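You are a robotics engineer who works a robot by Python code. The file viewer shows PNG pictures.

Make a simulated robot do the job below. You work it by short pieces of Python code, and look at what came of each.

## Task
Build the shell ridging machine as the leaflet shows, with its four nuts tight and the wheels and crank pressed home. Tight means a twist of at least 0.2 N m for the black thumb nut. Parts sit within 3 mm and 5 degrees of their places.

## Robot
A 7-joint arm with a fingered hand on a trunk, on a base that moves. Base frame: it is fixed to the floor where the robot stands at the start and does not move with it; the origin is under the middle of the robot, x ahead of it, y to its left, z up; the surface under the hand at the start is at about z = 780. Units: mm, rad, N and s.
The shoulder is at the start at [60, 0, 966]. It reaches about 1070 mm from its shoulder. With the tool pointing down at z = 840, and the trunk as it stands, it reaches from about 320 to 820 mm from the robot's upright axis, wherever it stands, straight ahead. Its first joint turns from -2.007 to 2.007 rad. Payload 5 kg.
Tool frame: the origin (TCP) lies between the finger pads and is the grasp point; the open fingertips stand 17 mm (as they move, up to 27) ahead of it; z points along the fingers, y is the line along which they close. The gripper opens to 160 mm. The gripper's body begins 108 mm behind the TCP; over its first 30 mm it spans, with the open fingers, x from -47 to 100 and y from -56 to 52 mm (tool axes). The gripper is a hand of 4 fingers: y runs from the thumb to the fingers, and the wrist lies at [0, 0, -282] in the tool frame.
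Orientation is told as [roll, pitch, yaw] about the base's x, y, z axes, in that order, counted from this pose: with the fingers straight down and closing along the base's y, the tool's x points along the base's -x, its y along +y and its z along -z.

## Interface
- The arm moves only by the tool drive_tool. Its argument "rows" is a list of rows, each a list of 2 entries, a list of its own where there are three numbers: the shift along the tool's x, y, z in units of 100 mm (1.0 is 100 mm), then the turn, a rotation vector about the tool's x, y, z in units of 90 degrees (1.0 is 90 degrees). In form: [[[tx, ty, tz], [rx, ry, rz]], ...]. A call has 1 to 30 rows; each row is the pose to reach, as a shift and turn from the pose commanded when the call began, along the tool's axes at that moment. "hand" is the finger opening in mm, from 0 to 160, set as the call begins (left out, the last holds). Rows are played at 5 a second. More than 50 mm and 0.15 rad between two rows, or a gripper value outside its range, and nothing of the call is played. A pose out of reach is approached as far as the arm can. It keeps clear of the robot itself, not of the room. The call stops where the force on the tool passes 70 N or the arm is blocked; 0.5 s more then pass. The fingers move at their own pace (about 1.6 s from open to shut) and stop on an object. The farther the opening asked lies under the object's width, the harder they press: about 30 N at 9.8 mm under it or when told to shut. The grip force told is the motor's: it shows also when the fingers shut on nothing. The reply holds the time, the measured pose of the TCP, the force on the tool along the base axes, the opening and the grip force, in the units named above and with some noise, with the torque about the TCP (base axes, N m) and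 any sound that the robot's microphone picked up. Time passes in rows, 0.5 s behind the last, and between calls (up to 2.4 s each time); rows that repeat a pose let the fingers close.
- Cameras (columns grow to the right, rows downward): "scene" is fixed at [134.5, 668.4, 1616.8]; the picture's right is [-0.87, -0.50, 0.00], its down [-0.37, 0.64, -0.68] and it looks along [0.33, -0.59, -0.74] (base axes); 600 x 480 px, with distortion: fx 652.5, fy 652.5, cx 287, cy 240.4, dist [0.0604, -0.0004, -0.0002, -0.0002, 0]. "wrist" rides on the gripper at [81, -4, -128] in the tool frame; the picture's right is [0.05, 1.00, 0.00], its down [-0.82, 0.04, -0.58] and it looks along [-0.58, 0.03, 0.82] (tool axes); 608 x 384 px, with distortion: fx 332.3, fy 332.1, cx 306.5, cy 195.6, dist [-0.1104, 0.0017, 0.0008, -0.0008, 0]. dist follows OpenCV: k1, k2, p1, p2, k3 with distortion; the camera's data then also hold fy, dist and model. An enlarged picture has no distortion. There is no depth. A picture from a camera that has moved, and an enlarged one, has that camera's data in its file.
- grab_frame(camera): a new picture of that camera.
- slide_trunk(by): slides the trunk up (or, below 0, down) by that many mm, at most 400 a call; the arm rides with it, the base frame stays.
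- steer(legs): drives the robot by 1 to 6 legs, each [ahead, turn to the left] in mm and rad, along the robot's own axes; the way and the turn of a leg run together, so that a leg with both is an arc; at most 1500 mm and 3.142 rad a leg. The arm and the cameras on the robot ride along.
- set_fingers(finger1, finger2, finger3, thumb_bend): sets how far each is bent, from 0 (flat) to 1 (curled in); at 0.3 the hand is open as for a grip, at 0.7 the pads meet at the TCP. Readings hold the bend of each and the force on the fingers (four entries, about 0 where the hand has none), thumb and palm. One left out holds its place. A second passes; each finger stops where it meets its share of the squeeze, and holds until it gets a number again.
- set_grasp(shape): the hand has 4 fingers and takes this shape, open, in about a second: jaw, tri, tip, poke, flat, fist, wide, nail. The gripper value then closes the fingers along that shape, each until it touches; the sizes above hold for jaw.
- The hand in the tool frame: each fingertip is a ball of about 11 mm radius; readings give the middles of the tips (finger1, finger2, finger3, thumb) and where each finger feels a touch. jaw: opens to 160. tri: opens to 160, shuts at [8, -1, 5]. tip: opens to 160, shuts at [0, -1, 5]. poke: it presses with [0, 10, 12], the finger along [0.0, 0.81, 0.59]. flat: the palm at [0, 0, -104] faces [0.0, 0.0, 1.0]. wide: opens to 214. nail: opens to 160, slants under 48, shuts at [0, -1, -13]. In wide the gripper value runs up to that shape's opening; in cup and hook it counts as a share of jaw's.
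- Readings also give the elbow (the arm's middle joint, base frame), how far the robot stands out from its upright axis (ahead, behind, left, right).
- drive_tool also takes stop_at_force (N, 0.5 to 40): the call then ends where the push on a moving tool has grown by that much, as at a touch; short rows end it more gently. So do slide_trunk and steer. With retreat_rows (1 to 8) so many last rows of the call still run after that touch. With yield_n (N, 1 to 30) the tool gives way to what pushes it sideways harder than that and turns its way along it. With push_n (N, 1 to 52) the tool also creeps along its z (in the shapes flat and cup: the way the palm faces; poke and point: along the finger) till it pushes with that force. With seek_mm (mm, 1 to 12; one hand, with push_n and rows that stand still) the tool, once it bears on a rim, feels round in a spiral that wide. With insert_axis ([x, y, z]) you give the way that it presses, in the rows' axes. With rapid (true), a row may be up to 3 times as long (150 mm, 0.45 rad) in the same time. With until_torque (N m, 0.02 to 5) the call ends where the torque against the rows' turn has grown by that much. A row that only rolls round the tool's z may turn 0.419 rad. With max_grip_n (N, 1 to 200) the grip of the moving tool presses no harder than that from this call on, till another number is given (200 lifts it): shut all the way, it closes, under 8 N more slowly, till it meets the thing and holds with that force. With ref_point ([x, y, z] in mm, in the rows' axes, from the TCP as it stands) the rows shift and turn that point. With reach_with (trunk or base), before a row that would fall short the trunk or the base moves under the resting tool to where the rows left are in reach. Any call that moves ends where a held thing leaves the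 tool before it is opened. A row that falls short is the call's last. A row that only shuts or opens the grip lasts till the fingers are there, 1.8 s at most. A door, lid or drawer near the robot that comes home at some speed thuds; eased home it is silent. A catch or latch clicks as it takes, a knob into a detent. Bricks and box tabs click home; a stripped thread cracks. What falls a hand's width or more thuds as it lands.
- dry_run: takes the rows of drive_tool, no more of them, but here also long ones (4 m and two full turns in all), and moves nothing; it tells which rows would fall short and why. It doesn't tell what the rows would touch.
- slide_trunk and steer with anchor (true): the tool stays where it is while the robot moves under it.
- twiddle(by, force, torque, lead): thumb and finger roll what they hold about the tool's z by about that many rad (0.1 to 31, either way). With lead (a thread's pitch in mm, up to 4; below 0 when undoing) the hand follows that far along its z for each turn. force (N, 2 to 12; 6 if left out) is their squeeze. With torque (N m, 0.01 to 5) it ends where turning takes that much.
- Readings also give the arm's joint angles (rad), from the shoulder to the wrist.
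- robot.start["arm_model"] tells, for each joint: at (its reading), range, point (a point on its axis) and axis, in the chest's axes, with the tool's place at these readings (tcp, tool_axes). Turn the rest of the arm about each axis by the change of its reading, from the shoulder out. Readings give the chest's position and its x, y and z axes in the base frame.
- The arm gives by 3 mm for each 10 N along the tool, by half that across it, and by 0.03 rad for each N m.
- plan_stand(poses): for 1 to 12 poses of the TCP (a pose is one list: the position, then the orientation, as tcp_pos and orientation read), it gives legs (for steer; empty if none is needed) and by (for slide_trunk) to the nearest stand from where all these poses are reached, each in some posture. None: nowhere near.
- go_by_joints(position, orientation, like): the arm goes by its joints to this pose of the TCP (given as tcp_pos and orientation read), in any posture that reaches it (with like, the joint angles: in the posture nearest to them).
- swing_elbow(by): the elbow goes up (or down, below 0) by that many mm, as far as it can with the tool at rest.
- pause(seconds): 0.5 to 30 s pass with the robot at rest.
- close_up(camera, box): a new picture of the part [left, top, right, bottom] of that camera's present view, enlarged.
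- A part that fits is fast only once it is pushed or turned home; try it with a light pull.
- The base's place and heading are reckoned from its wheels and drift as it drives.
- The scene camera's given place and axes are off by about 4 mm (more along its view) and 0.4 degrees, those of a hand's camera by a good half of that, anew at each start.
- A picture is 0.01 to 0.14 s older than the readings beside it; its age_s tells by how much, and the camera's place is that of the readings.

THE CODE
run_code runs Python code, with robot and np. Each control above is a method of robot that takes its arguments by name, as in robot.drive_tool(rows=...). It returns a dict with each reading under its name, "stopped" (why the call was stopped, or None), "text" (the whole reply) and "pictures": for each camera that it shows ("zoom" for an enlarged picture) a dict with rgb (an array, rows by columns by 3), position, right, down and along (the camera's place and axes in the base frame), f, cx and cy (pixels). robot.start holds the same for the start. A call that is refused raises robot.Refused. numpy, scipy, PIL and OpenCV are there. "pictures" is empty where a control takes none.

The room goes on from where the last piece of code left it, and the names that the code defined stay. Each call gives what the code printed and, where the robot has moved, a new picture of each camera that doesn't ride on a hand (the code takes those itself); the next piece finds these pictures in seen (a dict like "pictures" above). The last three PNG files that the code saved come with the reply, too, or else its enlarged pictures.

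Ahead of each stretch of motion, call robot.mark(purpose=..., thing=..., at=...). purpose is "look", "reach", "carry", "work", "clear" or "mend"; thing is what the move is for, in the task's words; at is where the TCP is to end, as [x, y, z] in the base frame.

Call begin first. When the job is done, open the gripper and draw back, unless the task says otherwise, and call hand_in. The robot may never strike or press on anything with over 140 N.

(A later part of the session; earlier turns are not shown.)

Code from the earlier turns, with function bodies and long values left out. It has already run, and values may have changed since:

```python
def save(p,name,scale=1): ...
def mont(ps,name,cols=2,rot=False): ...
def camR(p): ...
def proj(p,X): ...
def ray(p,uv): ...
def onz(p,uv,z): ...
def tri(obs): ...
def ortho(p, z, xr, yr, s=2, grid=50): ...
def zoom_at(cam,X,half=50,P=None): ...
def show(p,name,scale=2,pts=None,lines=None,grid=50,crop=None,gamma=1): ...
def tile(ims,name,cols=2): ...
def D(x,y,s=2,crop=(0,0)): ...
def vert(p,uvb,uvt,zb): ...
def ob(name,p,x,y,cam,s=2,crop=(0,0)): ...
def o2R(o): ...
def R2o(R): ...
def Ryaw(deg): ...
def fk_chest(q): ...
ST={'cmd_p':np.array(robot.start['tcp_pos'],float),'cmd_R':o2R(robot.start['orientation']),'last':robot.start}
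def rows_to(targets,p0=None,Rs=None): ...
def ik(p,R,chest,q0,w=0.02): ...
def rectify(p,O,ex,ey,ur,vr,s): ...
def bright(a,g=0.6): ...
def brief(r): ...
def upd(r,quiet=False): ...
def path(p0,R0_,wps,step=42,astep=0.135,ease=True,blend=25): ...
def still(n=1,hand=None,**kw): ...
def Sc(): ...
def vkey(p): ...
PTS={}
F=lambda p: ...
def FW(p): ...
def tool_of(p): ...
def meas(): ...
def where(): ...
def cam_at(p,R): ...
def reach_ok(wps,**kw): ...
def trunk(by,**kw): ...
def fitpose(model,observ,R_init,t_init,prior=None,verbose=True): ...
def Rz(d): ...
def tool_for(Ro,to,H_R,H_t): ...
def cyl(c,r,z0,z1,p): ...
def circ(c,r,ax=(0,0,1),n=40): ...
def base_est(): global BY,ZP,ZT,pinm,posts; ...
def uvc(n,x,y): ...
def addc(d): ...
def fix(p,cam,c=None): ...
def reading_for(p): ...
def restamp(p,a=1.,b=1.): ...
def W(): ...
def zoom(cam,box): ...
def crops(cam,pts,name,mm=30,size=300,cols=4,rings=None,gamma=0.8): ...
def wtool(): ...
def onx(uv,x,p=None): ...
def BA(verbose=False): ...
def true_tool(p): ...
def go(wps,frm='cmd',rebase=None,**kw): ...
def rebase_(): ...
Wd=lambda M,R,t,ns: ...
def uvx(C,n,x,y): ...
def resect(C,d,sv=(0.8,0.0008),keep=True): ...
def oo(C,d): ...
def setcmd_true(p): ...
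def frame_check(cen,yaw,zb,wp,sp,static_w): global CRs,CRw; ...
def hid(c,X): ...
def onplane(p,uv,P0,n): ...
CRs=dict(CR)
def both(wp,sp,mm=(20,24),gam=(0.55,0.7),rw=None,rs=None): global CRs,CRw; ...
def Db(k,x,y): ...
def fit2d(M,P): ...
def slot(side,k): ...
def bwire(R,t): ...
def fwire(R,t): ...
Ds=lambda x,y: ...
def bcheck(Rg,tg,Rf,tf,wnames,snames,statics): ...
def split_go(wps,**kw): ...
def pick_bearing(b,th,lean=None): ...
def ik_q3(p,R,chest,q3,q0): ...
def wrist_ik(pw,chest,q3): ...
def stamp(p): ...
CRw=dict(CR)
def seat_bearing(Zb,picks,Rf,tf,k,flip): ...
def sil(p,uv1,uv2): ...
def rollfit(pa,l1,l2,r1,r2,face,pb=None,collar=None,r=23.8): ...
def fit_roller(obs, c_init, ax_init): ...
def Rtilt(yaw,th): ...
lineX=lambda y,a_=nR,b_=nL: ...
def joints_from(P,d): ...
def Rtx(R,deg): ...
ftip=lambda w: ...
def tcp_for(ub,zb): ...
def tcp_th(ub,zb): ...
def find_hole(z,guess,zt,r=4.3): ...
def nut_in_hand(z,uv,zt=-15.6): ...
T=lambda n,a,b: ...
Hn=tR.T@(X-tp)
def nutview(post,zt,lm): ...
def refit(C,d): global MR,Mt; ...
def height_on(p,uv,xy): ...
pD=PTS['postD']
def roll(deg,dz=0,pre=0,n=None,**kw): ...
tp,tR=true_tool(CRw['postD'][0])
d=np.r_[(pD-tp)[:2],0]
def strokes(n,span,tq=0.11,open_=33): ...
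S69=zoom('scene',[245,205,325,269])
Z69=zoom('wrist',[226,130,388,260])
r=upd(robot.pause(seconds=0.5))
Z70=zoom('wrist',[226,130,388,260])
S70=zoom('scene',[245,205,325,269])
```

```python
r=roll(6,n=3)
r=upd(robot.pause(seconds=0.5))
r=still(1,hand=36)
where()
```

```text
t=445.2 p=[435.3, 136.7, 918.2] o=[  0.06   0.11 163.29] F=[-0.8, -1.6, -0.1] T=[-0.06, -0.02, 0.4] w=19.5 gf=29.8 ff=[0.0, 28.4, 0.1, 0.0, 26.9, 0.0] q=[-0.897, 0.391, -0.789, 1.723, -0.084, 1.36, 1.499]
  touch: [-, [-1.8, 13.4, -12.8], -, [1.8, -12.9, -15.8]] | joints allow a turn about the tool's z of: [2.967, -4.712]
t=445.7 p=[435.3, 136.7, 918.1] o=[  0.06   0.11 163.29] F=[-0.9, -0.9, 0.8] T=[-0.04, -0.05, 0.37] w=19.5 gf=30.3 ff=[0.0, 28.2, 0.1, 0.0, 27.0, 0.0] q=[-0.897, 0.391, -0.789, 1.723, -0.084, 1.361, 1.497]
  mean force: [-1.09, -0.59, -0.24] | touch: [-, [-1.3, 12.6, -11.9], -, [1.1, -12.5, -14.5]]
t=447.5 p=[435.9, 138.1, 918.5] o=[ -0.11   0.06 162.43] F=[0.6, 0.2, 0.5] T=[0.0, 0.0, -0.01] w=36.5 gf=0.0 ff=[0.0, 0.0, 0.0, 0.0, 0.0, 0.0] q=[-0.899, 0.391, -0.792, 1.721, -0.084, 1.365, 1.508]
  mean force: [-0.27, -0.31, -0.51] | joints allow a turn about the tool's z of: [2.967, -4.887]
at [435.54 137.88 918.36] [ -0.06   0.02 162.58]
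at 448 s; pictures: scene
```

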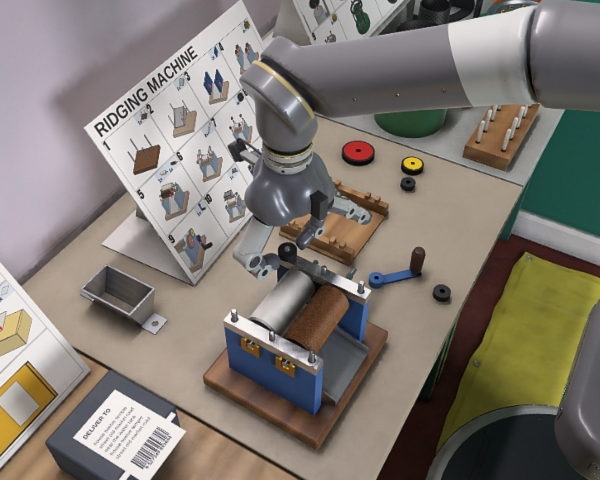

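```python
def pick_nut(X0,R,hover=30):
    """from the hover pose: look, go down, set the nails on the table, pinch"""
    z=zoom_at('wrist',X0,40,FW(W())); X,rr,sc_=find_hole(z,X0,795.4); print('nut at',X,rr,round(float(sc_)))
    if np.linalg.norm((X-X0)[:2])>4: print('far off'); show(z,'a.png',1,gamma=0.5); return None
    tgt=X-R@np.array([0.4,-1.5,0]); tgt[2]=782.5
    r=go([(tgt+[0,0,12],R,10),(tgt,R,6)],ease=False,quiet=True)
    r=still(4,push_n=3)
    if r['finger forces'][1]+r['finger forces'][4]<1.2: r=still(3,push_n=3)
    r=still(5,hand=0,max_grip_n=6,push_n=3); rebase_(); return r
rebase_(); pm,Rm=ST['cmd_p'].copy(),ST['cmd_R'].copy()
robot.mark(purpose='clear',thing='nut',at=list(pm+[0,0,35]))
RnC=Ryaw(-182); GC=PTS['nutC']-RnC@np.array([0,-1.5,0]); GC[2]=780
go([(pm+[0,0,32],Rm,16)],ease=False,quiet=True,hand=37)
robot.mark(purpose='reach',thing='nut',at=list(GC))
r=split_go([(np.array([390,80,958.]),Ryaw(-193),35),(GC+[12,8,115],RnC,42),(GC+[0,0,32],RnC,30)],hold=3)
r=pick_nut(PTS['nutC'],RnC)
Z71=zoom('wrist',[226,130,388,260]); show(Z71,'b.png',1,gamma=0.6); where()
```

```text
t=451.2 p=[239.4, -17.6, 812.9] o=[  0.06  -0.23 178.08] F=[-0.4, 0.4, 0.1] T=[-0.01, 0.02, 0.04] w=36.5 gf=0.0 ff=[0.0, 0.1, 0.0, 0.0, 0.0, 0.0] q=[-0.866, -0.068, -0.906, 2.47, -0.304, 0.838, 1.407]
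  mean force: [0.12, 0.23, -0.24] | joints allow a turn about the tool's z of: [1.571, -4.712]
nut at [240.66 -14.14 795.4 ] 4.4 367
t=453.6 p=[243.3, -15.8, 778.3] o=[ -0.17   0.17 177.67] F=[-0.2, 0.0, 0.1] T=[-0.01, 0.03, 0.0] w=36.6 gf=0.0 ff=[0.0, 0.3, 0.1, 0.0, 0.0, 0.0] q=[-0.843, 0.068, -0.915, 2.498, -0.079, 0.698, 1.278]
  mean force: [0.05, -0.17, 0.05] | joints allow a turn about the tool's z of: [3.84, -4.363]
t=454.7 p=[241.9, -16.0, 777.8] o=[ -0.17   0.17 177.67] F=[-0.3, 0.1, 4.0] T=[-0.02, 0.0, 0.02] w=37.1 gf=0.0 ff=[0.1, 2.3, 0.0, 0.1, 1.4, 0.0] q=[-0.841, 0.072, -0.913, 2.498, -0.073, 0.695, 1.274]
  mean force: [-0.13, -0.22, 1.84] | touch: [-, [-2.2, 21.9, -2.2], -, [-0.1, -31.2, -2.0]] | joints allow a turn about the tool's z of: [3.84, -4.363]
t=456.2 p=[243.0, -17.5, 779.7] o=[  0.46   0.23 177.56] F=[-1.0, -3.7, 5.6] T=[-0.55, 0.05, -0.05] w=23.0 gf=5.6 ff=[2.4, 4.0, 2.6, 0.1, 4.6, 0.0] q=[-0.848, 0.072, -0.915, 2.496, -0.091, 0.695, 1.295]
  mean force: [0.21, -0.62, 3.47] | touch: [[30.0, 117.8, 0.2], [-0.9, 11.9, -11.1], [-30.8, 117.6, -1.2], [1.3, -15.6, -12.8]] | joints allow a turn about the tool's z of: [3.84, -4.363]
at [242.78 -17.33 779.25] [  0.47   0.27 177.63]
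at 456 s; pictures: scene, b.png
```

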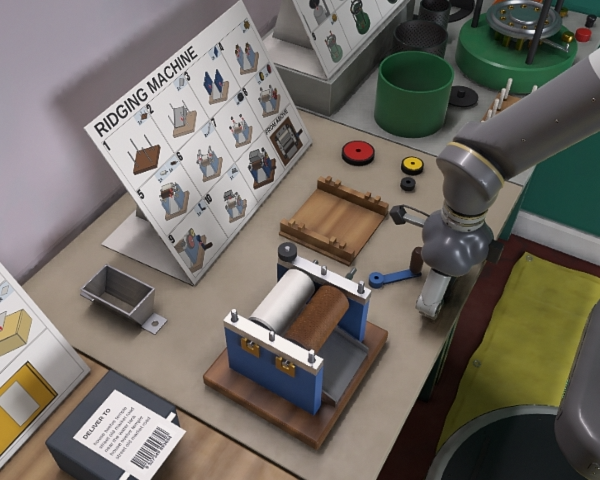

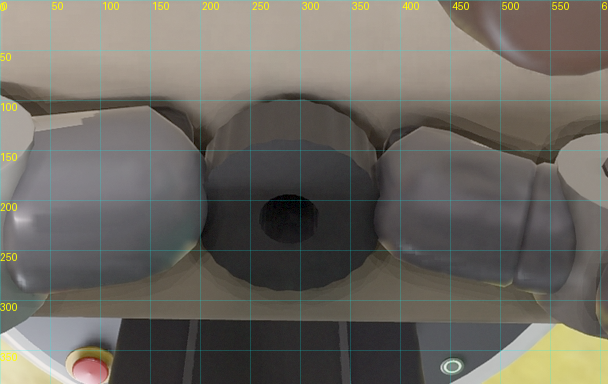

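```python
def carry_nut(post,yaw,via):
    global Hn
    z=zoom('wrist',[226,130,388,260]); tp,tR=true_tool(z)
    X,rr,_=find_hole(z,tp+tR@np.array([0,-1.7,-17.3]),(tp+tR@np.array([0,-1.7,-17.3]))[2]); Hn=tR.T@(X-tp); print('in hand',Hn,rr)
    R1=Ryaw(yaw); T1=np.r_[PTS[post][:2],957.5]-R1@Hn
    robot.mark(purpose='carry',thing='nut',at=[T1[0],T1[1],921.0])
    pm=ST['cmd_p'].copy(); Rm=Ryaw(np.degrees(R2o(ST['cmd_R']))[2])
    go([(pm+[0,0,20],Rm,8)],ease=False,quiet=True); rebase_()
    return split_go(via+[(T1+[0,0,9],R1,22),(T1,R1,8)],hold=3)
pm=ST['cmd_p'].copy()
r=carry_nut('postC',-130,[(pm+[0,5,85],Ryaw(-176),30),(np.array([275,70,948.]),Ryaw(-150),32),(np.array([308,126,953.]),Ryaw(-133),26)])
nutview('postC',957.5,['postD','postB','pinR'])
W72=W(); show(W72,'a.png',2,gamma=0.8)
```

```text
in hand [ -1.69  -1.43 -17.31] 4.4
t=460.3 p=[321.9, 142.1, 939.9] o=[  -0.34    0.17 -129.83] F=[-0.4, 0.1, 0.9] T=[0.0, -0.03, 0.0] w=20.9 gf=5.8 ff=[0.0, 5.3, 0.0, 0.1, 5.3, 0.1] q=[-1.065, 0.026, -0.731, 2.016, -0.337, 1.304, 0.651]
  mean force: [-0.02, -0.07, -0.25] | touch: [-, [-1.3, 11.9, -12.4], -, [0.7, -13.5, -14.4]] | joints allow a turn about the tool's z of: [2.269, -3.665]
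at 460 s; pictures: scene, c.png, a.png
```

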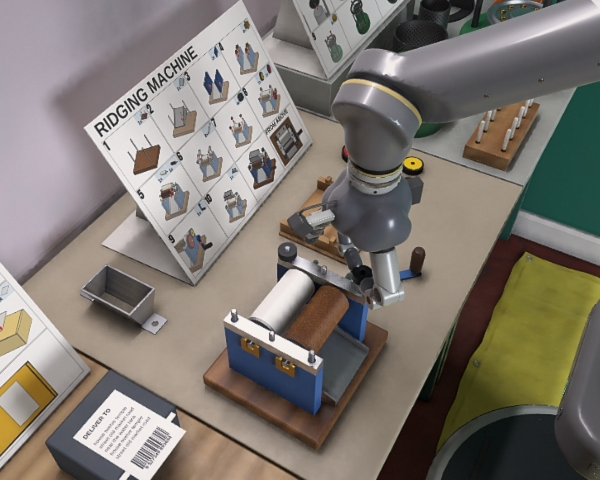

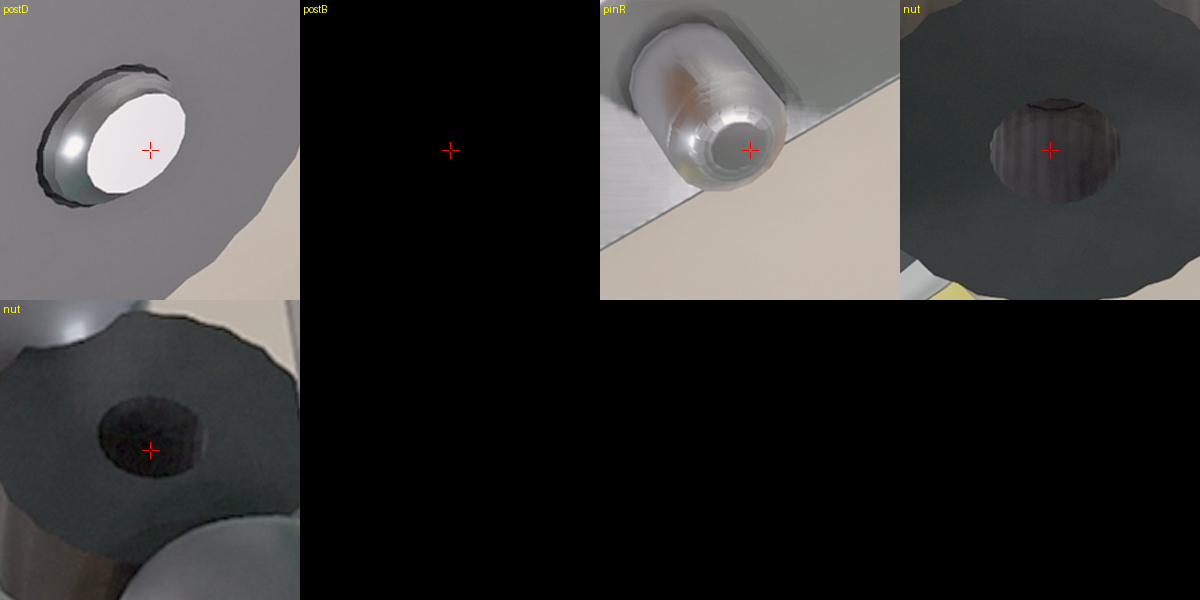

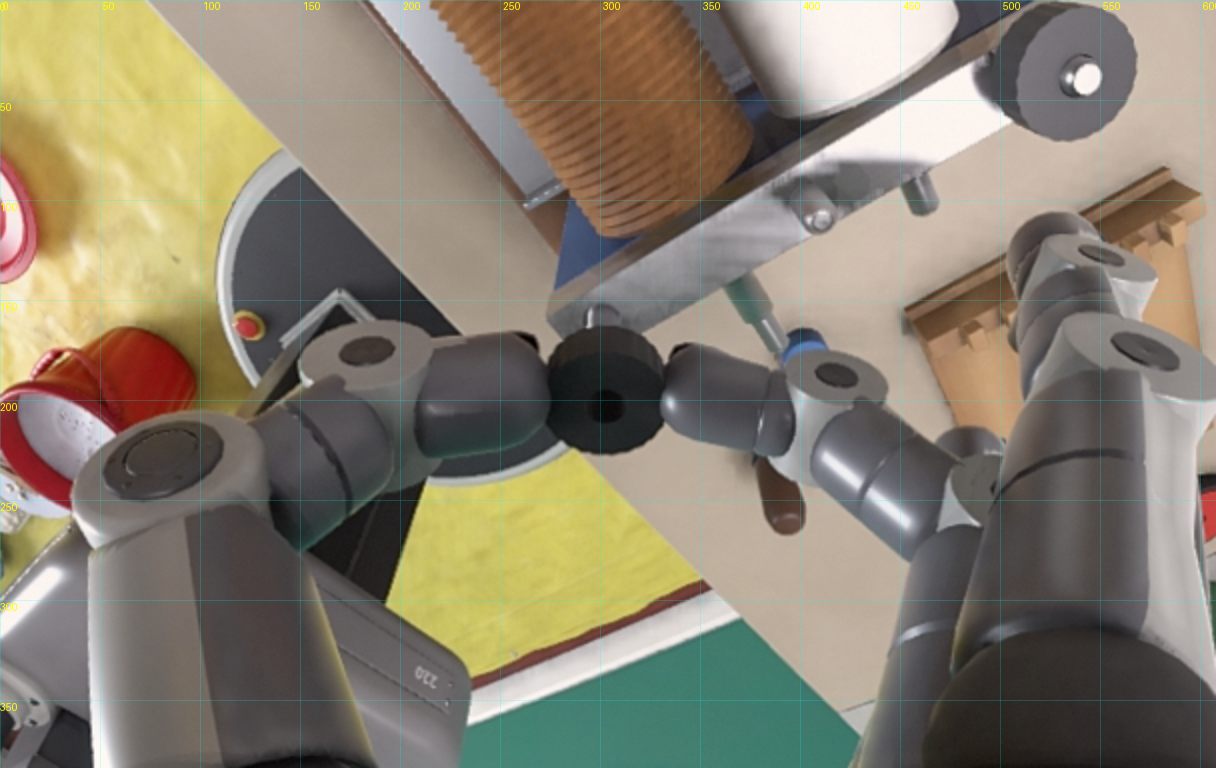

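```python
def nut_fix(post,lm,a,b):
    resect(CRw,lm,keep=False)
    X,res=tri([(FW(CRw['nut'][0]),uvx(CRw,'nut',*a)),(F(CRs['nut'][0]),uvx(CRs,'nut',*b))]); tp,tR=true_tool(CRw['nut'][0])
    d=np.r_[(PTS[post]-X)[:2],0]; print('nut',X,res,'in hand',tR.T@(X-tp),'shift',d); return X,d,tp,tR
X,d,tp,tR=nut_fix('postC',{'postD':(136,143),'pinR':(739,146)},(1055,151),(153,437))
ST['cmd_p'],ST['cmd_R']=tp,tR; R1=Ryaw(-130)
r=go([(tp+d+[0,0,954.5-X[2]],R1,2),(tp+d+[0,0,941-X[2]],R1,3),(tp+d+[0,0,936.8-X[2]],R1,1.5)],ease=False,stop_at_force=2.5); where()
S73=zoom('scene',[320,245,400,309]); show(S73,'b.png',1.5,gamma=0.5)
Z73=zoom('wrist',[226,130,388,260]); show(Z73,'a.png',1,gamma=0.5)
```

```text
view [ 0.72  0.44 -0.16] [-0.   -0.   -0.01] res [ 0.08  0.14 -0.06 -0.15]
nut [320.25 141.3  957.44] [0.1 0.1] in hand [ -1.55  -1.17 -16.93] shift [-0.39  1.27  0.  ]
t=462.8 p=[322.4, 144.1, 921.3] o=[   0.11    0.17 -130.23] F=[-1.8, -1.0, -0.7] T=[0.05, -0.03, 0.01] w=21.6 gf=6.1 ff=[0.0, 5.6, 0.0, 0.1, 5.3, 0.0] q=[-1.058, 0.051, -0.724, 2.046, -0.305, 1.241, 0.675]
  STOPPED: stopped in row 9: the force on the tool changed by as much as was asked; the commanded pose now lies on the row's line, as far along as the tool got
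  touch: [-, [-0.6, 12.2, -12.2], -, [-1.0, -14.1, -13.4]] | joints allow a turn about the tool's z of: [2.269, -3.665] | stopped in row 9: the force on the tool changed by as much as was asked; the commanded pose now lies on the row's line, as far along as the tool got
at [322.   143.63 921.51] [   0.15    0.09 -130.25]
at 463 s; pictures: scene, b.png, a.png
```

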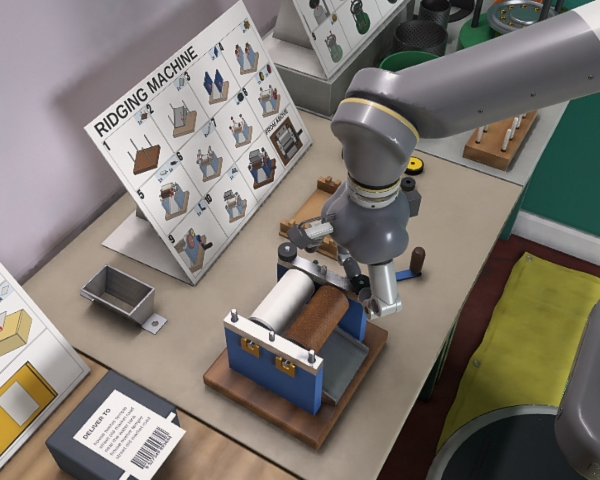

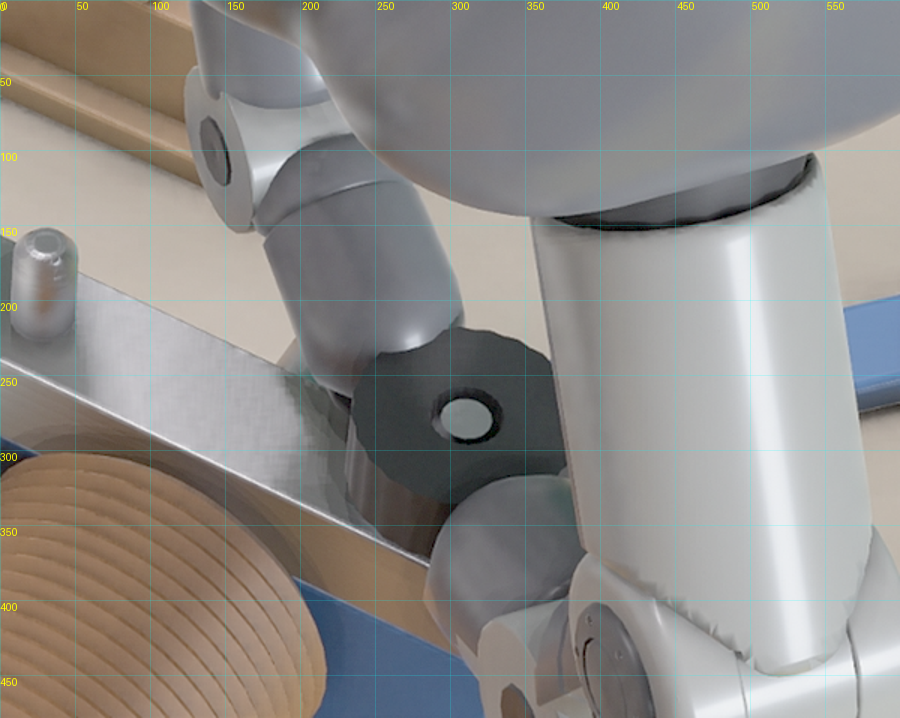

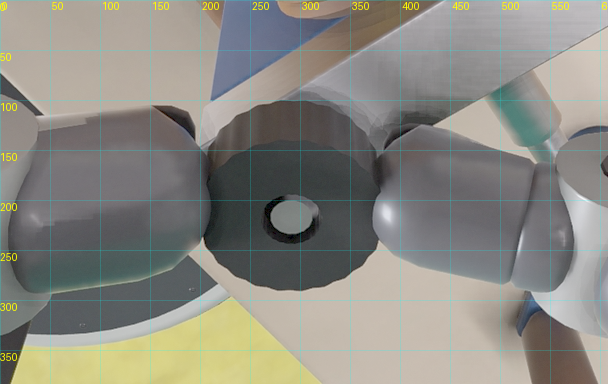

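```python
robot.mark(purpose='work',thing='nut',at=[PTS['postC'][0],PTS['postC'][1],918.5])
r=go([(ST['cmd_p']+[0,0,-1.0],ST['cmd_R'],2)],ease=False,quiet=True)
try:
    r=roll(112,ref_point=[-1.5,-1.2,0],until_torque=0.1)
except robot.Refused as e:
    print('refused',e); r=roll(112,n=14,ref_point=[-1.5,-1.2,0],until_torque=0.1)
rebase_()
both({k:PTS[k] for k in ['postC','postB','pinR']},{'postC':PTS['postC']},mm=(30,34),gam=(0.5,0.5)); where()
```

```text
t=464.7 p=[320.0, 141.4, 922.5] o=[ -0.11  -0.17 117.57] F=[0.5, -1.8, 0.5] T=[0.01, -0.02, 0.02] w=21.8 gf=6.1 ff=[0.0, 6.3, 0.0, 0.0, 5.8, 0.1] q=[-1.059, 0.044, -0.73, 2.053, -0.307, 1.241, 2.628]
  touch: [-, [-0.9, 11.4, -12.3], -, [0.0, -14.3, -13.7]] | joints allow a turn about the tool's z of: [0.349, -5.585]
at [320.01 141.98 922.  ] [ -0.07  -0.17 117.67]
at 465 s; pictures: scene, c.png
```

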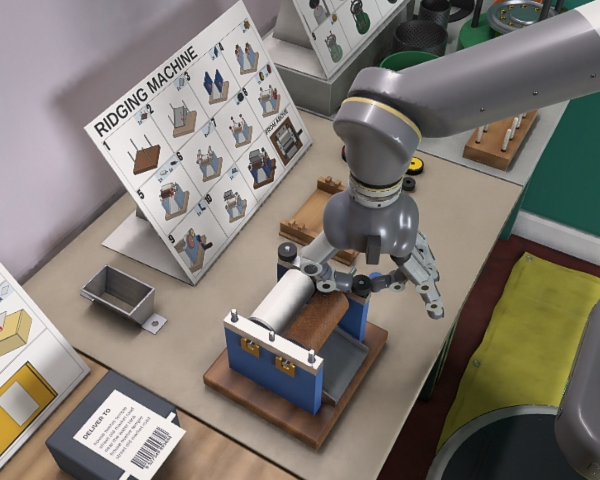

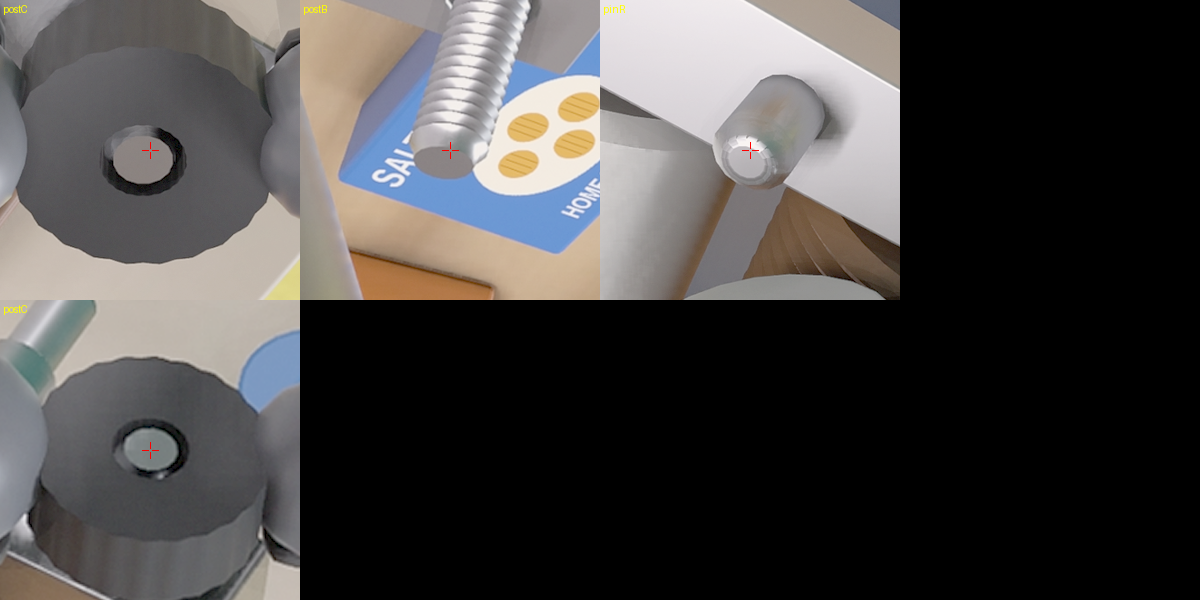

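```python
resect(CRw,{'postC':(143,160),'postB':(445,158),'pinR':(745,159)},keep=False)
setcmd_true(CRw['postC'][0]); print(ST['cmd_p'])
pC=PTS['postC']
r=go([(np.r_[pC[:2],921.5],Ryaw(-242),3)],ease=False,hand=33,quiet=True)
r=roll(-112)
r=roll(112,pre=3,hand=17,max_grip_n=12,until_torque=0.1,push_n=2); rebase_()
both({k:PTS[k] for k in ['postC','postB','pinR']},{'postC':PTS['postC']},mm=(30,34),gam=(0.5,0.5)); where()
```

```text
view [ 0.6  -0.88 -0.22] [-0.01 -0.   -0.  ] res [ 0.1  -0.11 -0.04  0.01 -0.02  0.04]
[319.92 140.93 921.67]
t=467.1 p=[319.3, 143.5, 920.3] o=[   0.23   -0.11 -129.43] F=[0.3, -0.6, -0.1] T=[0.0, -0.02, 0.02] w=32.0 gf=0.0 ff=[0.0, 0.0, 0.0, 0.0, 0.0, 0.1] q=[-0.935, 0.042, -0.592, 2.054, -0.319, 1.237, 0.679]
  joints allow a turn about the tool's z of: [2.269, -3.665]
t=470.9 p=[319.9, 143.0, 918.5] o=[  0.11   0.   118.09] F=[1.6, -3.0, 2.7] T=[0.01, 0.0, -0.02] w=20.7 gf=11.4 ff=[0.0, 11.1, 0.1, 0.0, 10.6, 0.0] q=[-0.935, 0.049, -0.595, 2.053, -0.314, 1.237, 2.635]
  touch: [-, [-0.6, 13.6, -12.3], -, [1.5, -13.1, -14.6]] | joints allow a turn about the tool's z of: [0.349, -5.585]
at [319.79 143.51 918.21] [  0.23   0.03 118.05]
at 471 s; pictures: scene, c.png
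```

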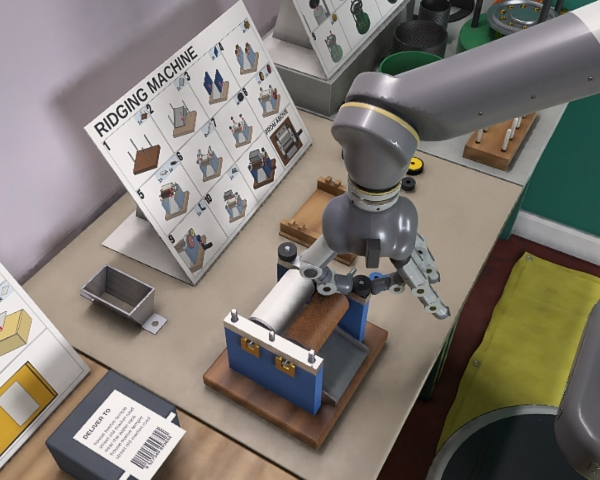

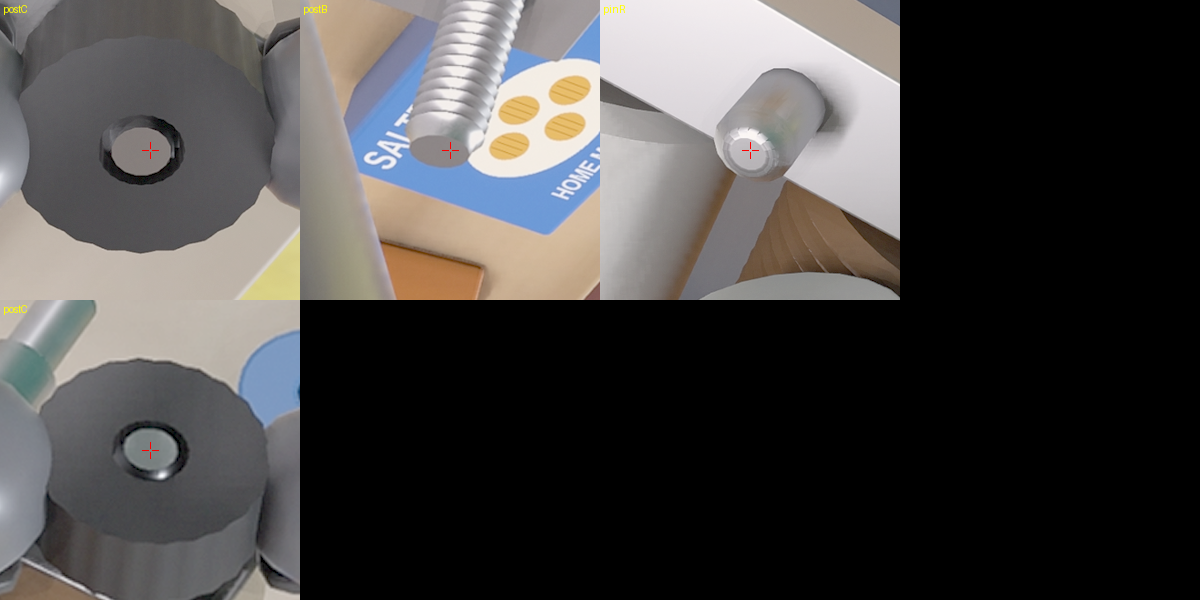

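```python
def strokes(n,span,tq=0.1,open_=33,first_dz=0):
    for i in range(n):
        if i==0 and first_dz:
            go([(ST['cmd_p']+[0,0,first_dz],ST['cmd_R'],4)],ease=False,hand=open_,quiet=True); r=roll(-span)
        else: r=roll(-span,pre=1,hand=open_)
        if r['stopped']: return r
        r=roll(span,pre=2,hand=17,max_grip_n=12,until_torque=tq)
        if r['stopped']: return r
    return r
r=strokes(4,112,first_dz=2.8)
both({k:PTS[k] for k in ['postC','postB','pinR']},{'postC':PTS['postC']},mm=(30,34),gam=(0.5,0.5)); where()
```

```text
t=473.4 p=[320.7, 143.9, 919.8] o=[   0.17   -0.23 -129.6 ] F=[0.4, 0.1, -0.7] T=[0.04, 0.01, 0.0] w=32.7 gf=0.1 ff=[0.0, 0.0, 0.0, 0.0, 0.0, 0.1] q=[-0.827, 0.044, -0.48, 2.051, -0.325, 1.237, 0.686]
  joints allow a turn about the tool's z of: [2.269, -3.665]
t=475.9 p=[320.3, 142.5, 919.2] o=[  0.46   0.23 117.74] F=[1.4, -3.2, -0.2] T=[0.02, 0.02, 0.02] w=20.8 gf=11.7 ff=[0.1, 9.8, 0.0, 0.1, 8.8, 0.0] q=[-0.829, 0.045, -0.485, 2.051, -0.326, 1.243, 2.648]
  touch: [-, [0.9, 13.4, -12.1], -, [-0.1, -13.0, -13.8]] | joints allow a turn about the tool's z of: [0.349, -5.585]
t=478.5 p=[319.5, 144.7, 921.2] o=[   0.4    -0.23 -129.66] F=[-0.5, 0.7, -1.1] T=[0.06, -0.01, -0.01] w=32.8 gf=0.1 ff=[0.0, 0.1, 0.1, 0.0, 0.0, 0.1] q=[-0.737, 0.038, -0.382, 2.053, -0.335, 1.239, 0.698]
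  joints allow a turn about the tool's z of: [2.269, -3.665]
t=480.8 p=[320.0, 142.4, 920.8] o=[  0.29   0.06 117.8 ] F=[0.1, -2.7, 1.0] T=[0.06, 0.0, -0.03] w=20.7 gf=11.8 ff=[0.1, 9.7, 0.0, 0.0, 8.6, 0.0] q=[-0.735, 0.044, -0.391, 2.047, -0.328, 1.246, 2.646]
  touch: [-, [-0.1, 12.4, -12.0], -, [0.0, -12.9, -13.9]] | joints allow a turn about the tool's z of: [0.349, -5.585]
t=483.4 p=[319.7, 144.5, 921.3] o=[   0.11   -0.4  -129.66] F=[-0.3, 0.1, -0.7] T=[0.03, 0.03, 0.01] w=33.2 gf=0.2 ff=[0.0, 0.0, 0.0, 0.1, 0.0, 0.1] q=[-0.651, 0.04, -0.3, 2.047, -0.337, 1.246, 0.691]
  joints allow a turn about the tool's z of: [2.269, -3.665]
t=485.7 p=[319.3, 144.1, 920.4] o=[  0.34   0.29 117.91] F=[2.2, -2.6, -0.1] T=[0.05, 0.03, 0.02] w=21.0 gf=12.1 ff=[0.0, 9.2, 0.1, 0.0, 9.4, 0.0] q=[-0.658, 0.04, -0.309, 2.049, -0.339, 1.248, 2.655]
  touch: [-, [0.0, 11.6, -11.9], -, [0.3, -13.5, -14.1]] | joints allow a turn about the tool's z of: [0.349, -5.585]
t=488.3 p=[318.9, 144.5, 920.4] o=[   0.4    -0.29 -129.43] F=[0.5, 0.0, 0.3] T=[0.02, -0.01, -0.03] w=32.6 gf=0.1 ff=[0.1, 0.0, 0.0, 0.1, 0.1, 0.0] q=[-0.585, 0.037, -0.23, 2.053, -0.342, 1.241, 0.698]
  joints allow a turn about the tool's z of: [2.269, -3.665]
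t=490.8 p=[319.1, 144.4, 920.1] o=[  0.4   -0.11 118.09] F=[-0.2, -1.7, -0.5] T=[0.0, 0.02, 0.06] w=20.4 gf=9.8 ff=[0.1, 8.9, 0.0, 0.0, 8.1, 0.1] q=[-0.592, 0.04, -0.244, 2.049, -0.335, 1.248, 2.649]
  touch: [-, [-0.3, 12.4, -12.0], -, [-0.9, -12.6, -14.0]] | joints allow a turn about the tool's z of: [0.349, -5.585]
at [319.25 144.48 920.08] [  0.41  -0.05 118.02]
at 491 s; pictures: scene, c.png
```

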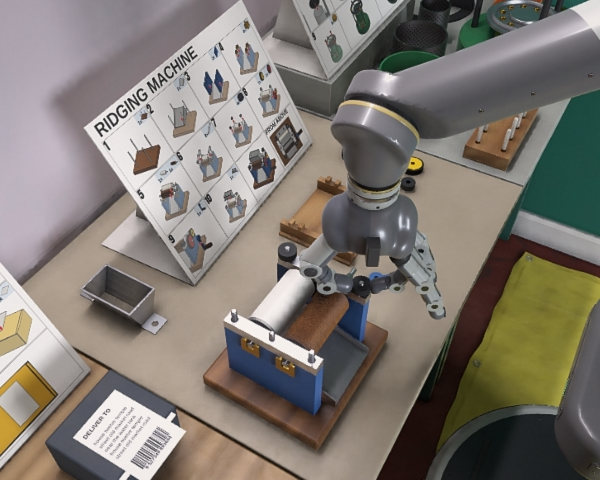

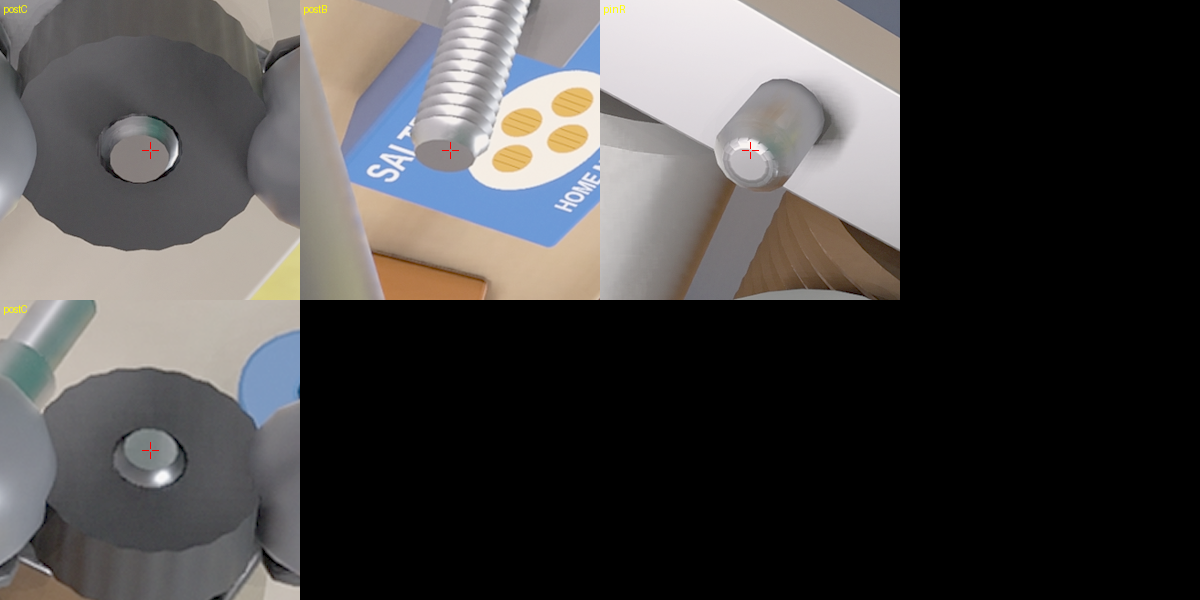

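```python
r=strokes(5,112); print(r['stopped'])
both({k:PTS[k] for k in ['postC','postB','pinR']},{'postC':PTS['postC']},mm=(30,34),gam=(0.5,0.5)); where()
```

```text
t=493.3 p=[319.7, 144.6, 920.2] o=[   0.23   -0.11 -129.66] F=[0.2, -0.2, 1.0] T=[-0.01, 0.01, 0.01] w=32.3 gf=0.1 ff=[0.0, 0.0, 0.1, 0.0, 0.0, 0.0] q=[-0.522, 0.037, -0.169, 2.053, -0.34, 1.239, 0.7]
  joints allow a turn about the tool's z of: [2.269, -3.665]
t=495.7 p=[319.8, 142.1, 920.1] o=[  0.11   0.52 118.09] F=[-0.9, -1.4, -0.9] T=[0.02, 0.03, 0.02] w=21.5 gf=12.5 ff=[0.0, 9.6, 0.0, 0.0, 8.3, 0.1] q=[-0.538, 0.038, -0.185, 2.051, -0.346, 1.241, 2.66]
  touch: [-, [1.1, 13.5, -12.1], -, [-1.2, -12.0, -14.6]] | joints allow a turn about the tool's z of: [0.349, -5.585]
t=498.2 p=[321.0, 144.0, 920.3] o=[   0.34   -0.11 -129.6 ] F=[0.7, 0.0, 0.2] T=[-0.01, 0.01, 0.01] w=32.4 gf=0.0 ff=[0.1, 0.0, 0.0, 0.0, 0.0, 0.1] q=[-0.471, 0.037, -0.117, 2.053, -0.342, 1.237, 0.705]
  joints allow a turn about the tool's z of: [2.269, -3.665]
t=500.7 p=[319.4, 143.2, 921.0] o=[  0.     0.46 118.14] F=[1.9, -2.8, 0.4] T=[0.07, 0.0, 0.06] w=20.6 gf=10.7 ff=[0.0, 9.2, 0.1, 0.0, 9.3, 0.0] q=[-0.49, 0.035, -0.136, 2.054, -0.346, 1.237, 2.662]
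  touch: [-, [0.9, 11.5, -11.9], -, [-1.2, -13.6, -14.3]] | joints allow a turn about the tool's z of: [0.349, -5.585]
t=503.3 p=[319.3, 143.2, 921.4] o=[   0.06   -0.29 -129.49] F=[-0.1, -0.2, 0.3] T=[0.02, 0.03, -0.01] w=33.3 gf=0.0 ff=[0.1, 0.0, 0.0, 0.1, 0.0, 0.0] q=[-0.429, 0.038, -0.077, 2.049, -0.344, 1.243, 0.698]
  joints allow a turn about the tool's z of: [2.269, -3.665]
t=505.8 p=[320.6, 142.7, 919.4] o=[  0.29   0.34 118.03] F=[1.1, -3.1, 0.5] T=[0.01, 0.02, 0.03] w=20.7 gf=11.6 ff=[0.1, 9.4, 0.0, 0.0, 9.3, 0.0] q=[-0.454, 0.038, -0.099, 2.051, -0.347, 1.243, 2.663]
  touch: [-, [1.1, 13.4, -12.0], -, [-0.4, -12.9, -14.2]] | joints allow a turn about the tool's z of: [0.349, -5.585]
t=508.3 p=[319.4, 143.7, 919.9] o=[   0.34   -0.34 -129.49] F=[-0.5, 0.3, -0.4] T=[0.0, 0.0, 0.0] w=33.4 gf=0.1 ff=[0.1, 0.0, 0.0, 0.1, 0.0, 0.0] q=[-0.398, 0.037, -0.037, 2.053, -0.351, 1.241, 0.707]
  joints allow a turn about the tool's z of: [2.269, -3.665]
t=510.7 p=[319.8, 142.8, 920.4] o=[  0.4    0.23 117.86] F=[0.5, -2.4, 0.1] T=[0.06, 0.01, 0.01] w=21.3 gf=6.7 ff=[0.1, 9.0, 0.1, 0.0, 9.4, 0.0] q=[-0.419, 0.04, -0.066, 2.049, -0.346, 1.244, 2.663]
  touch: [-, [1.2, 12.7, -11.8], -, [-0.9, -13.9, -13.8]] | joints allow a turn about the tool's z of: [0.349, -5.585]
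t=513.6 p=[319.0, 143.7, 921.3] o=[   0.11   -0.46 -129.43] F=[-0.1, -0.1, -0.1] T=[-0.01, 0.04, 0.0] w=33.3 gf=0.1 ff=[0.0, 0.0, 0.0, 0.0, 0.0, 0.1] q=[-0.365, 0.038, -0.007, 2.049, -0.353, 1.248, 0.703]
  joints allow a turn about the tool's z of: [2.269, -3.665]
t=516.4 p=[316.3, 145.5, 921.7] o=[  0.23   0.11 118.49] F=[-1.1, 2.0, -1.4] T=[-0.03, 0.0, 0.07] w=20.7 gf=11.7 ff=[0.0, 7.9, 0.1, 0.0, 9.4, 0.1] q=[-0.396, 0.037, -0.033, 2.049, -0.349, 1.246, 2.663]
  STOPPED: stopped in row 7: the torque grew by the amount asked; the commanded pose is now the measured one
  touch: [-, [1.9, 13.2, -11.2], -, [2.6, -14.2, -13.2]] | joints allow a turn about the tool's z of: [0.349, -5.585] | stopped in row 7: the torque grew by the amount asked; the commanded pose is now the measured one
stopped in row 7: the torque grew by the amount asked; the commanded pose is now the measured one
at [316.88 145.84 921.47] [  0.3    0.2  118.53]
at 516 s; pictures: scene, c.png
```

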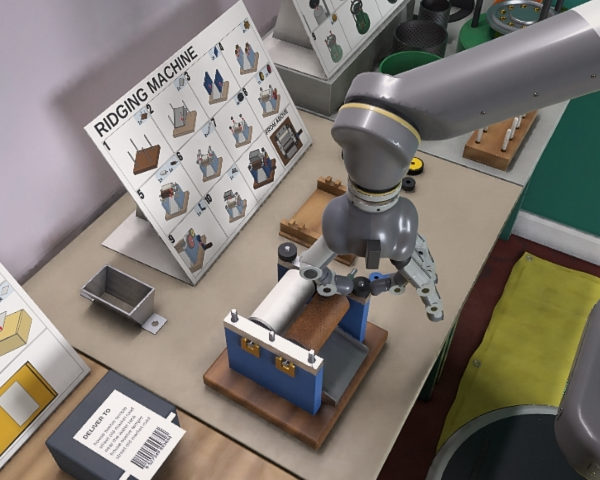

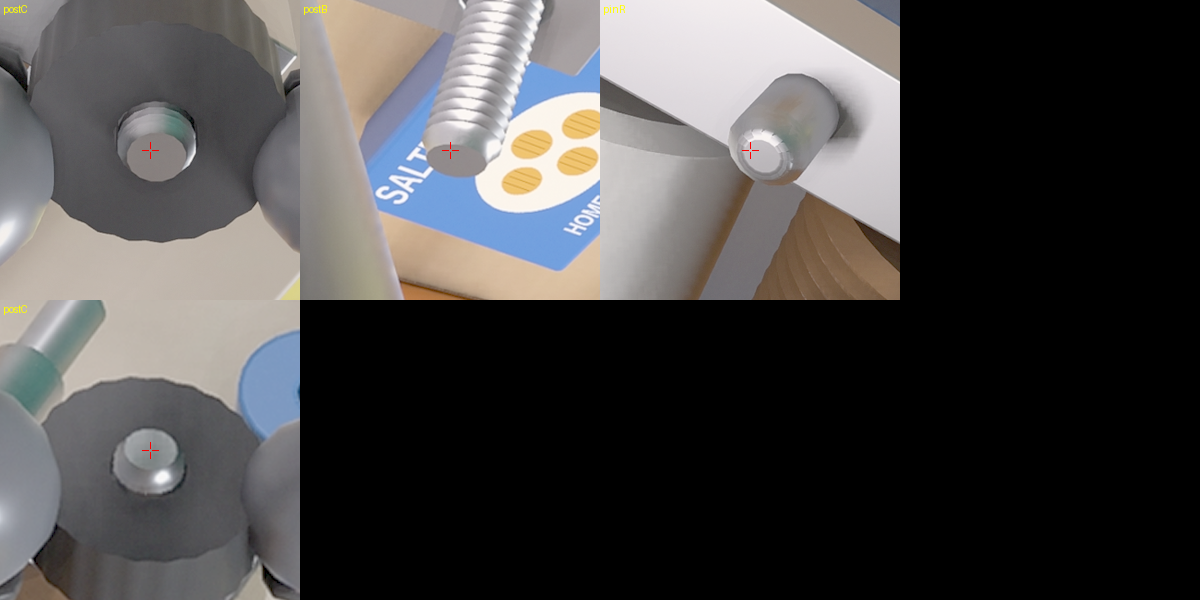

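```python
resect(CRw,{'postC':(157,156),'postB':(457,160),'pinR':(764,155)},keep=False)
setcmd_true(CRw['postC'][0]); print(ST['cmd_p'])
y0=np.degrees(R2o(ST['cmd_R']))[2]-360
r=go([(np.r_[pC[:2],921.5],Ryaw(y0),3)],ease=False,hand=34,quiet=True)
r=roll(-(-145-y0))
r=go([(np.r_[pC[:2],918.6],Ryaw(-145),3)],ease=False)
def tighten(maxdeg=55):
    r=still(4,hand=8,max_grip_n=30)
    r=roll(maxdeg,n=int(maxdeg/4.2),until_torque=0.31); print(r['text'].split('\n')[-1])
    return upd(robot.pause(seconds=0.5))
r=tighten()
both({k:PTS[k] for k in ['postC','postD','pinR']},{'postC':PTS['postC'],'postB':PTS['postB'],'postA':PTS['postA']},mm=(30,34),gam=(0.5,0.5)); where()
```

```text
view [-1.02 -0.59  0.15] [-0.04 -0.02  0.02] res [ 0.29  0.08  0.18 -0.23 -0.5   0.13]
[317.97 145.93 920.94]
t=518.8 p=[321.8, 142.3, 920.6] o=[   0.     -0.23 -145.07] F=[-0.6, -0.1, -0.7] T=[0.02, 0.02, -0.02] w=34.0 gf=0.0 ff=[0.0, 0.0, 0.0, 0.0, 0.0, 0.0] q=[-0.344, 0.037, 0.007, 2.049, -0.346, 1.244, 0.965]
  joints allow a turn about the tool's z of: [1.92, -3.84]
t=519.3 p=[320.6, 142.2, 920.2] o=[   0.     -0.17 -145.42] F=[-0.3, 0.1, -0.7] T=[-0.01, 0.03, 0.01] w=34.0 gf=0.0 ff=[0.0, 0.0, 0.0, 0.0, 0.0, 0.1] q=[-0.344, 0.038, 0.007, 2.053, -0.344, 1.239, 0.974]
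  joints allow a turn about the tool's z of: [1.92, -3.84]
t=521.2 p=[320.6, 142.3, 919.7] o=[   0.11   -0.17 -145.53] F=[-0.4, 0.5, -0.1] T=[-0.05, -0.03, -0.02] w=18.6 gf=29.9 ff=[0.0, 25.5, 0.0, 0.1, 25.9, 0.0] q=[-0.344, 0.04, 0.007, 2.053, -0.344, 1.236, 0.977]
  mean force: [-0.15, 0.21, 0.4] | touch: [-, [0.2, 12.3, -12.1], -, [0.0, -14.1, -14.8]] | joints allow a turn about the tool's z of: [1.92, -3.84]
t=522.7 p=[320.4, 142.2, 919.7] o=[   0.      0.06 -157.16] F=[0.1, 0.4, -0.2] T=[-0.03, -0.04, 0.28] w=18.6 gf=29.5 ff=[0.1, 26.2, 0.1, 0.0, 26.6, 0.1] q=[-0.346, 0.038, 0.003, 2.054, -0.34, 1.234, 1.18]
  STOPPED: stopped in row 4: the torque grew by the amount asked; the commanded pose is now the measured one
  touch: [-, [-0.1, 11.8, -11.9], -, [-0.5, -14.6, -15.1]] | joints allow a turn about the tool's z of: [1.745, -4.189] | stopped in row 4: the torque grew by the amount asked; the commanded pose is now the measured one
stopped in row 4: the torque grew by the amount asked; the commanded pose is now the measured one
t=523.2 p=[320.4, 142.2, 919.7] o=[   0.     -0.06 -157.39] F=[-1.3, 0.6, -0.2] T=[-0.05, 0.01, 0.26] w=18.6 gf=29.7 ff=[0.0, 26.4, 0.0, 0.1, 26.5, 0.0] q=[-0.346, 0.038, 0.003, 2.054, -0.34, 1.234, 1.18]
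  mean force: [-0.8, -0.01, -0.31] | touch: [-, [0.3, 12.4, -11.9], -, [0.5, -14.5, -14.9]]
at [319.99 142.11 919.52] [   0.02   -0.06 -157.27]
at 523 s; pictures: scene, c.png
```

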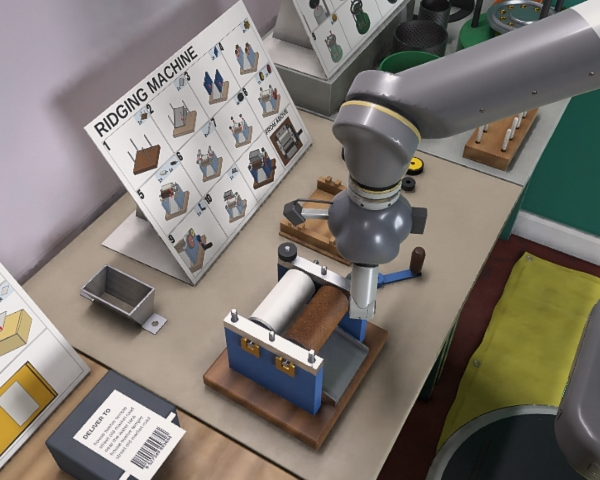

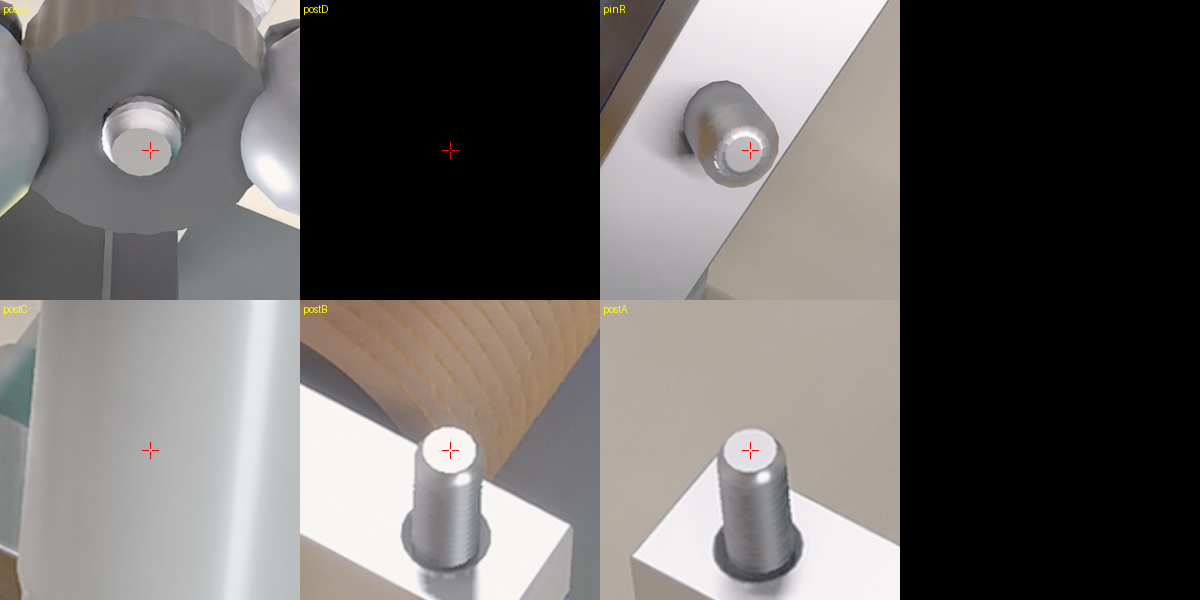

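```python
print(ST['last']['text'])
where(); print(ST['cmd_p'],np.degrees(R2o(ST['cmd_R'])))
show(Sc(),'a.png',2,gamma=0.8)
```

```text
time_s: 523.2
tcp_pos: [320.4, 142.2, 919.7]
orientation: [0.0, -0.001, -2.747]
force: [-1.3, 0.6, -0.2]
mean force: [-0.8, -0.01, -0.31]
ft_torque: [-0.05, 0.01, 0.26]
gripper_width: 18.6
gripper_force: 29.7
shape: nail
bend: [0.27, 0.72, 0.24, 0.55]
finger forces: [0.0, 26.4, 0.0, 0.1, 26.5, 0.0]
fingertips: [[29.9, 93.9, 3.6], [-0.2, 18.9, -12.6], [-30.6, 98.4, 4.4], [0.8, -23.0, -15.2]]
touch: [-, [0.3, 12.4, -11.9], -, [0.5, -14.5, -14.9]]
joint angles: [-0.346, 0.038, 0.003, 2.054, -0.34, 1.234, 1.18]
elbow: [-19.4, 17.8, 1361.5]
trunk travel left (down, up): [-584.0, 406.0]
robot x, y, heading: [-128.1, 1.5, -0.002]
stands out: [550.0, 302.0, 345.0, 345.0]
chest position: [-128.7, 0.1, 977.9]
chest axes: [[1.0, -0.0012, -0.0001], [0.0012, 1.0, -0.0001], [0.0001, 0.0001, 1.0]]
at [319.99 142.11 919.52] [   0.02   -0.06 -157.27]
[320.   142.11 919.52] [   0.02   -0.01 -157.13]
at 523 s; pictures: a.png
```

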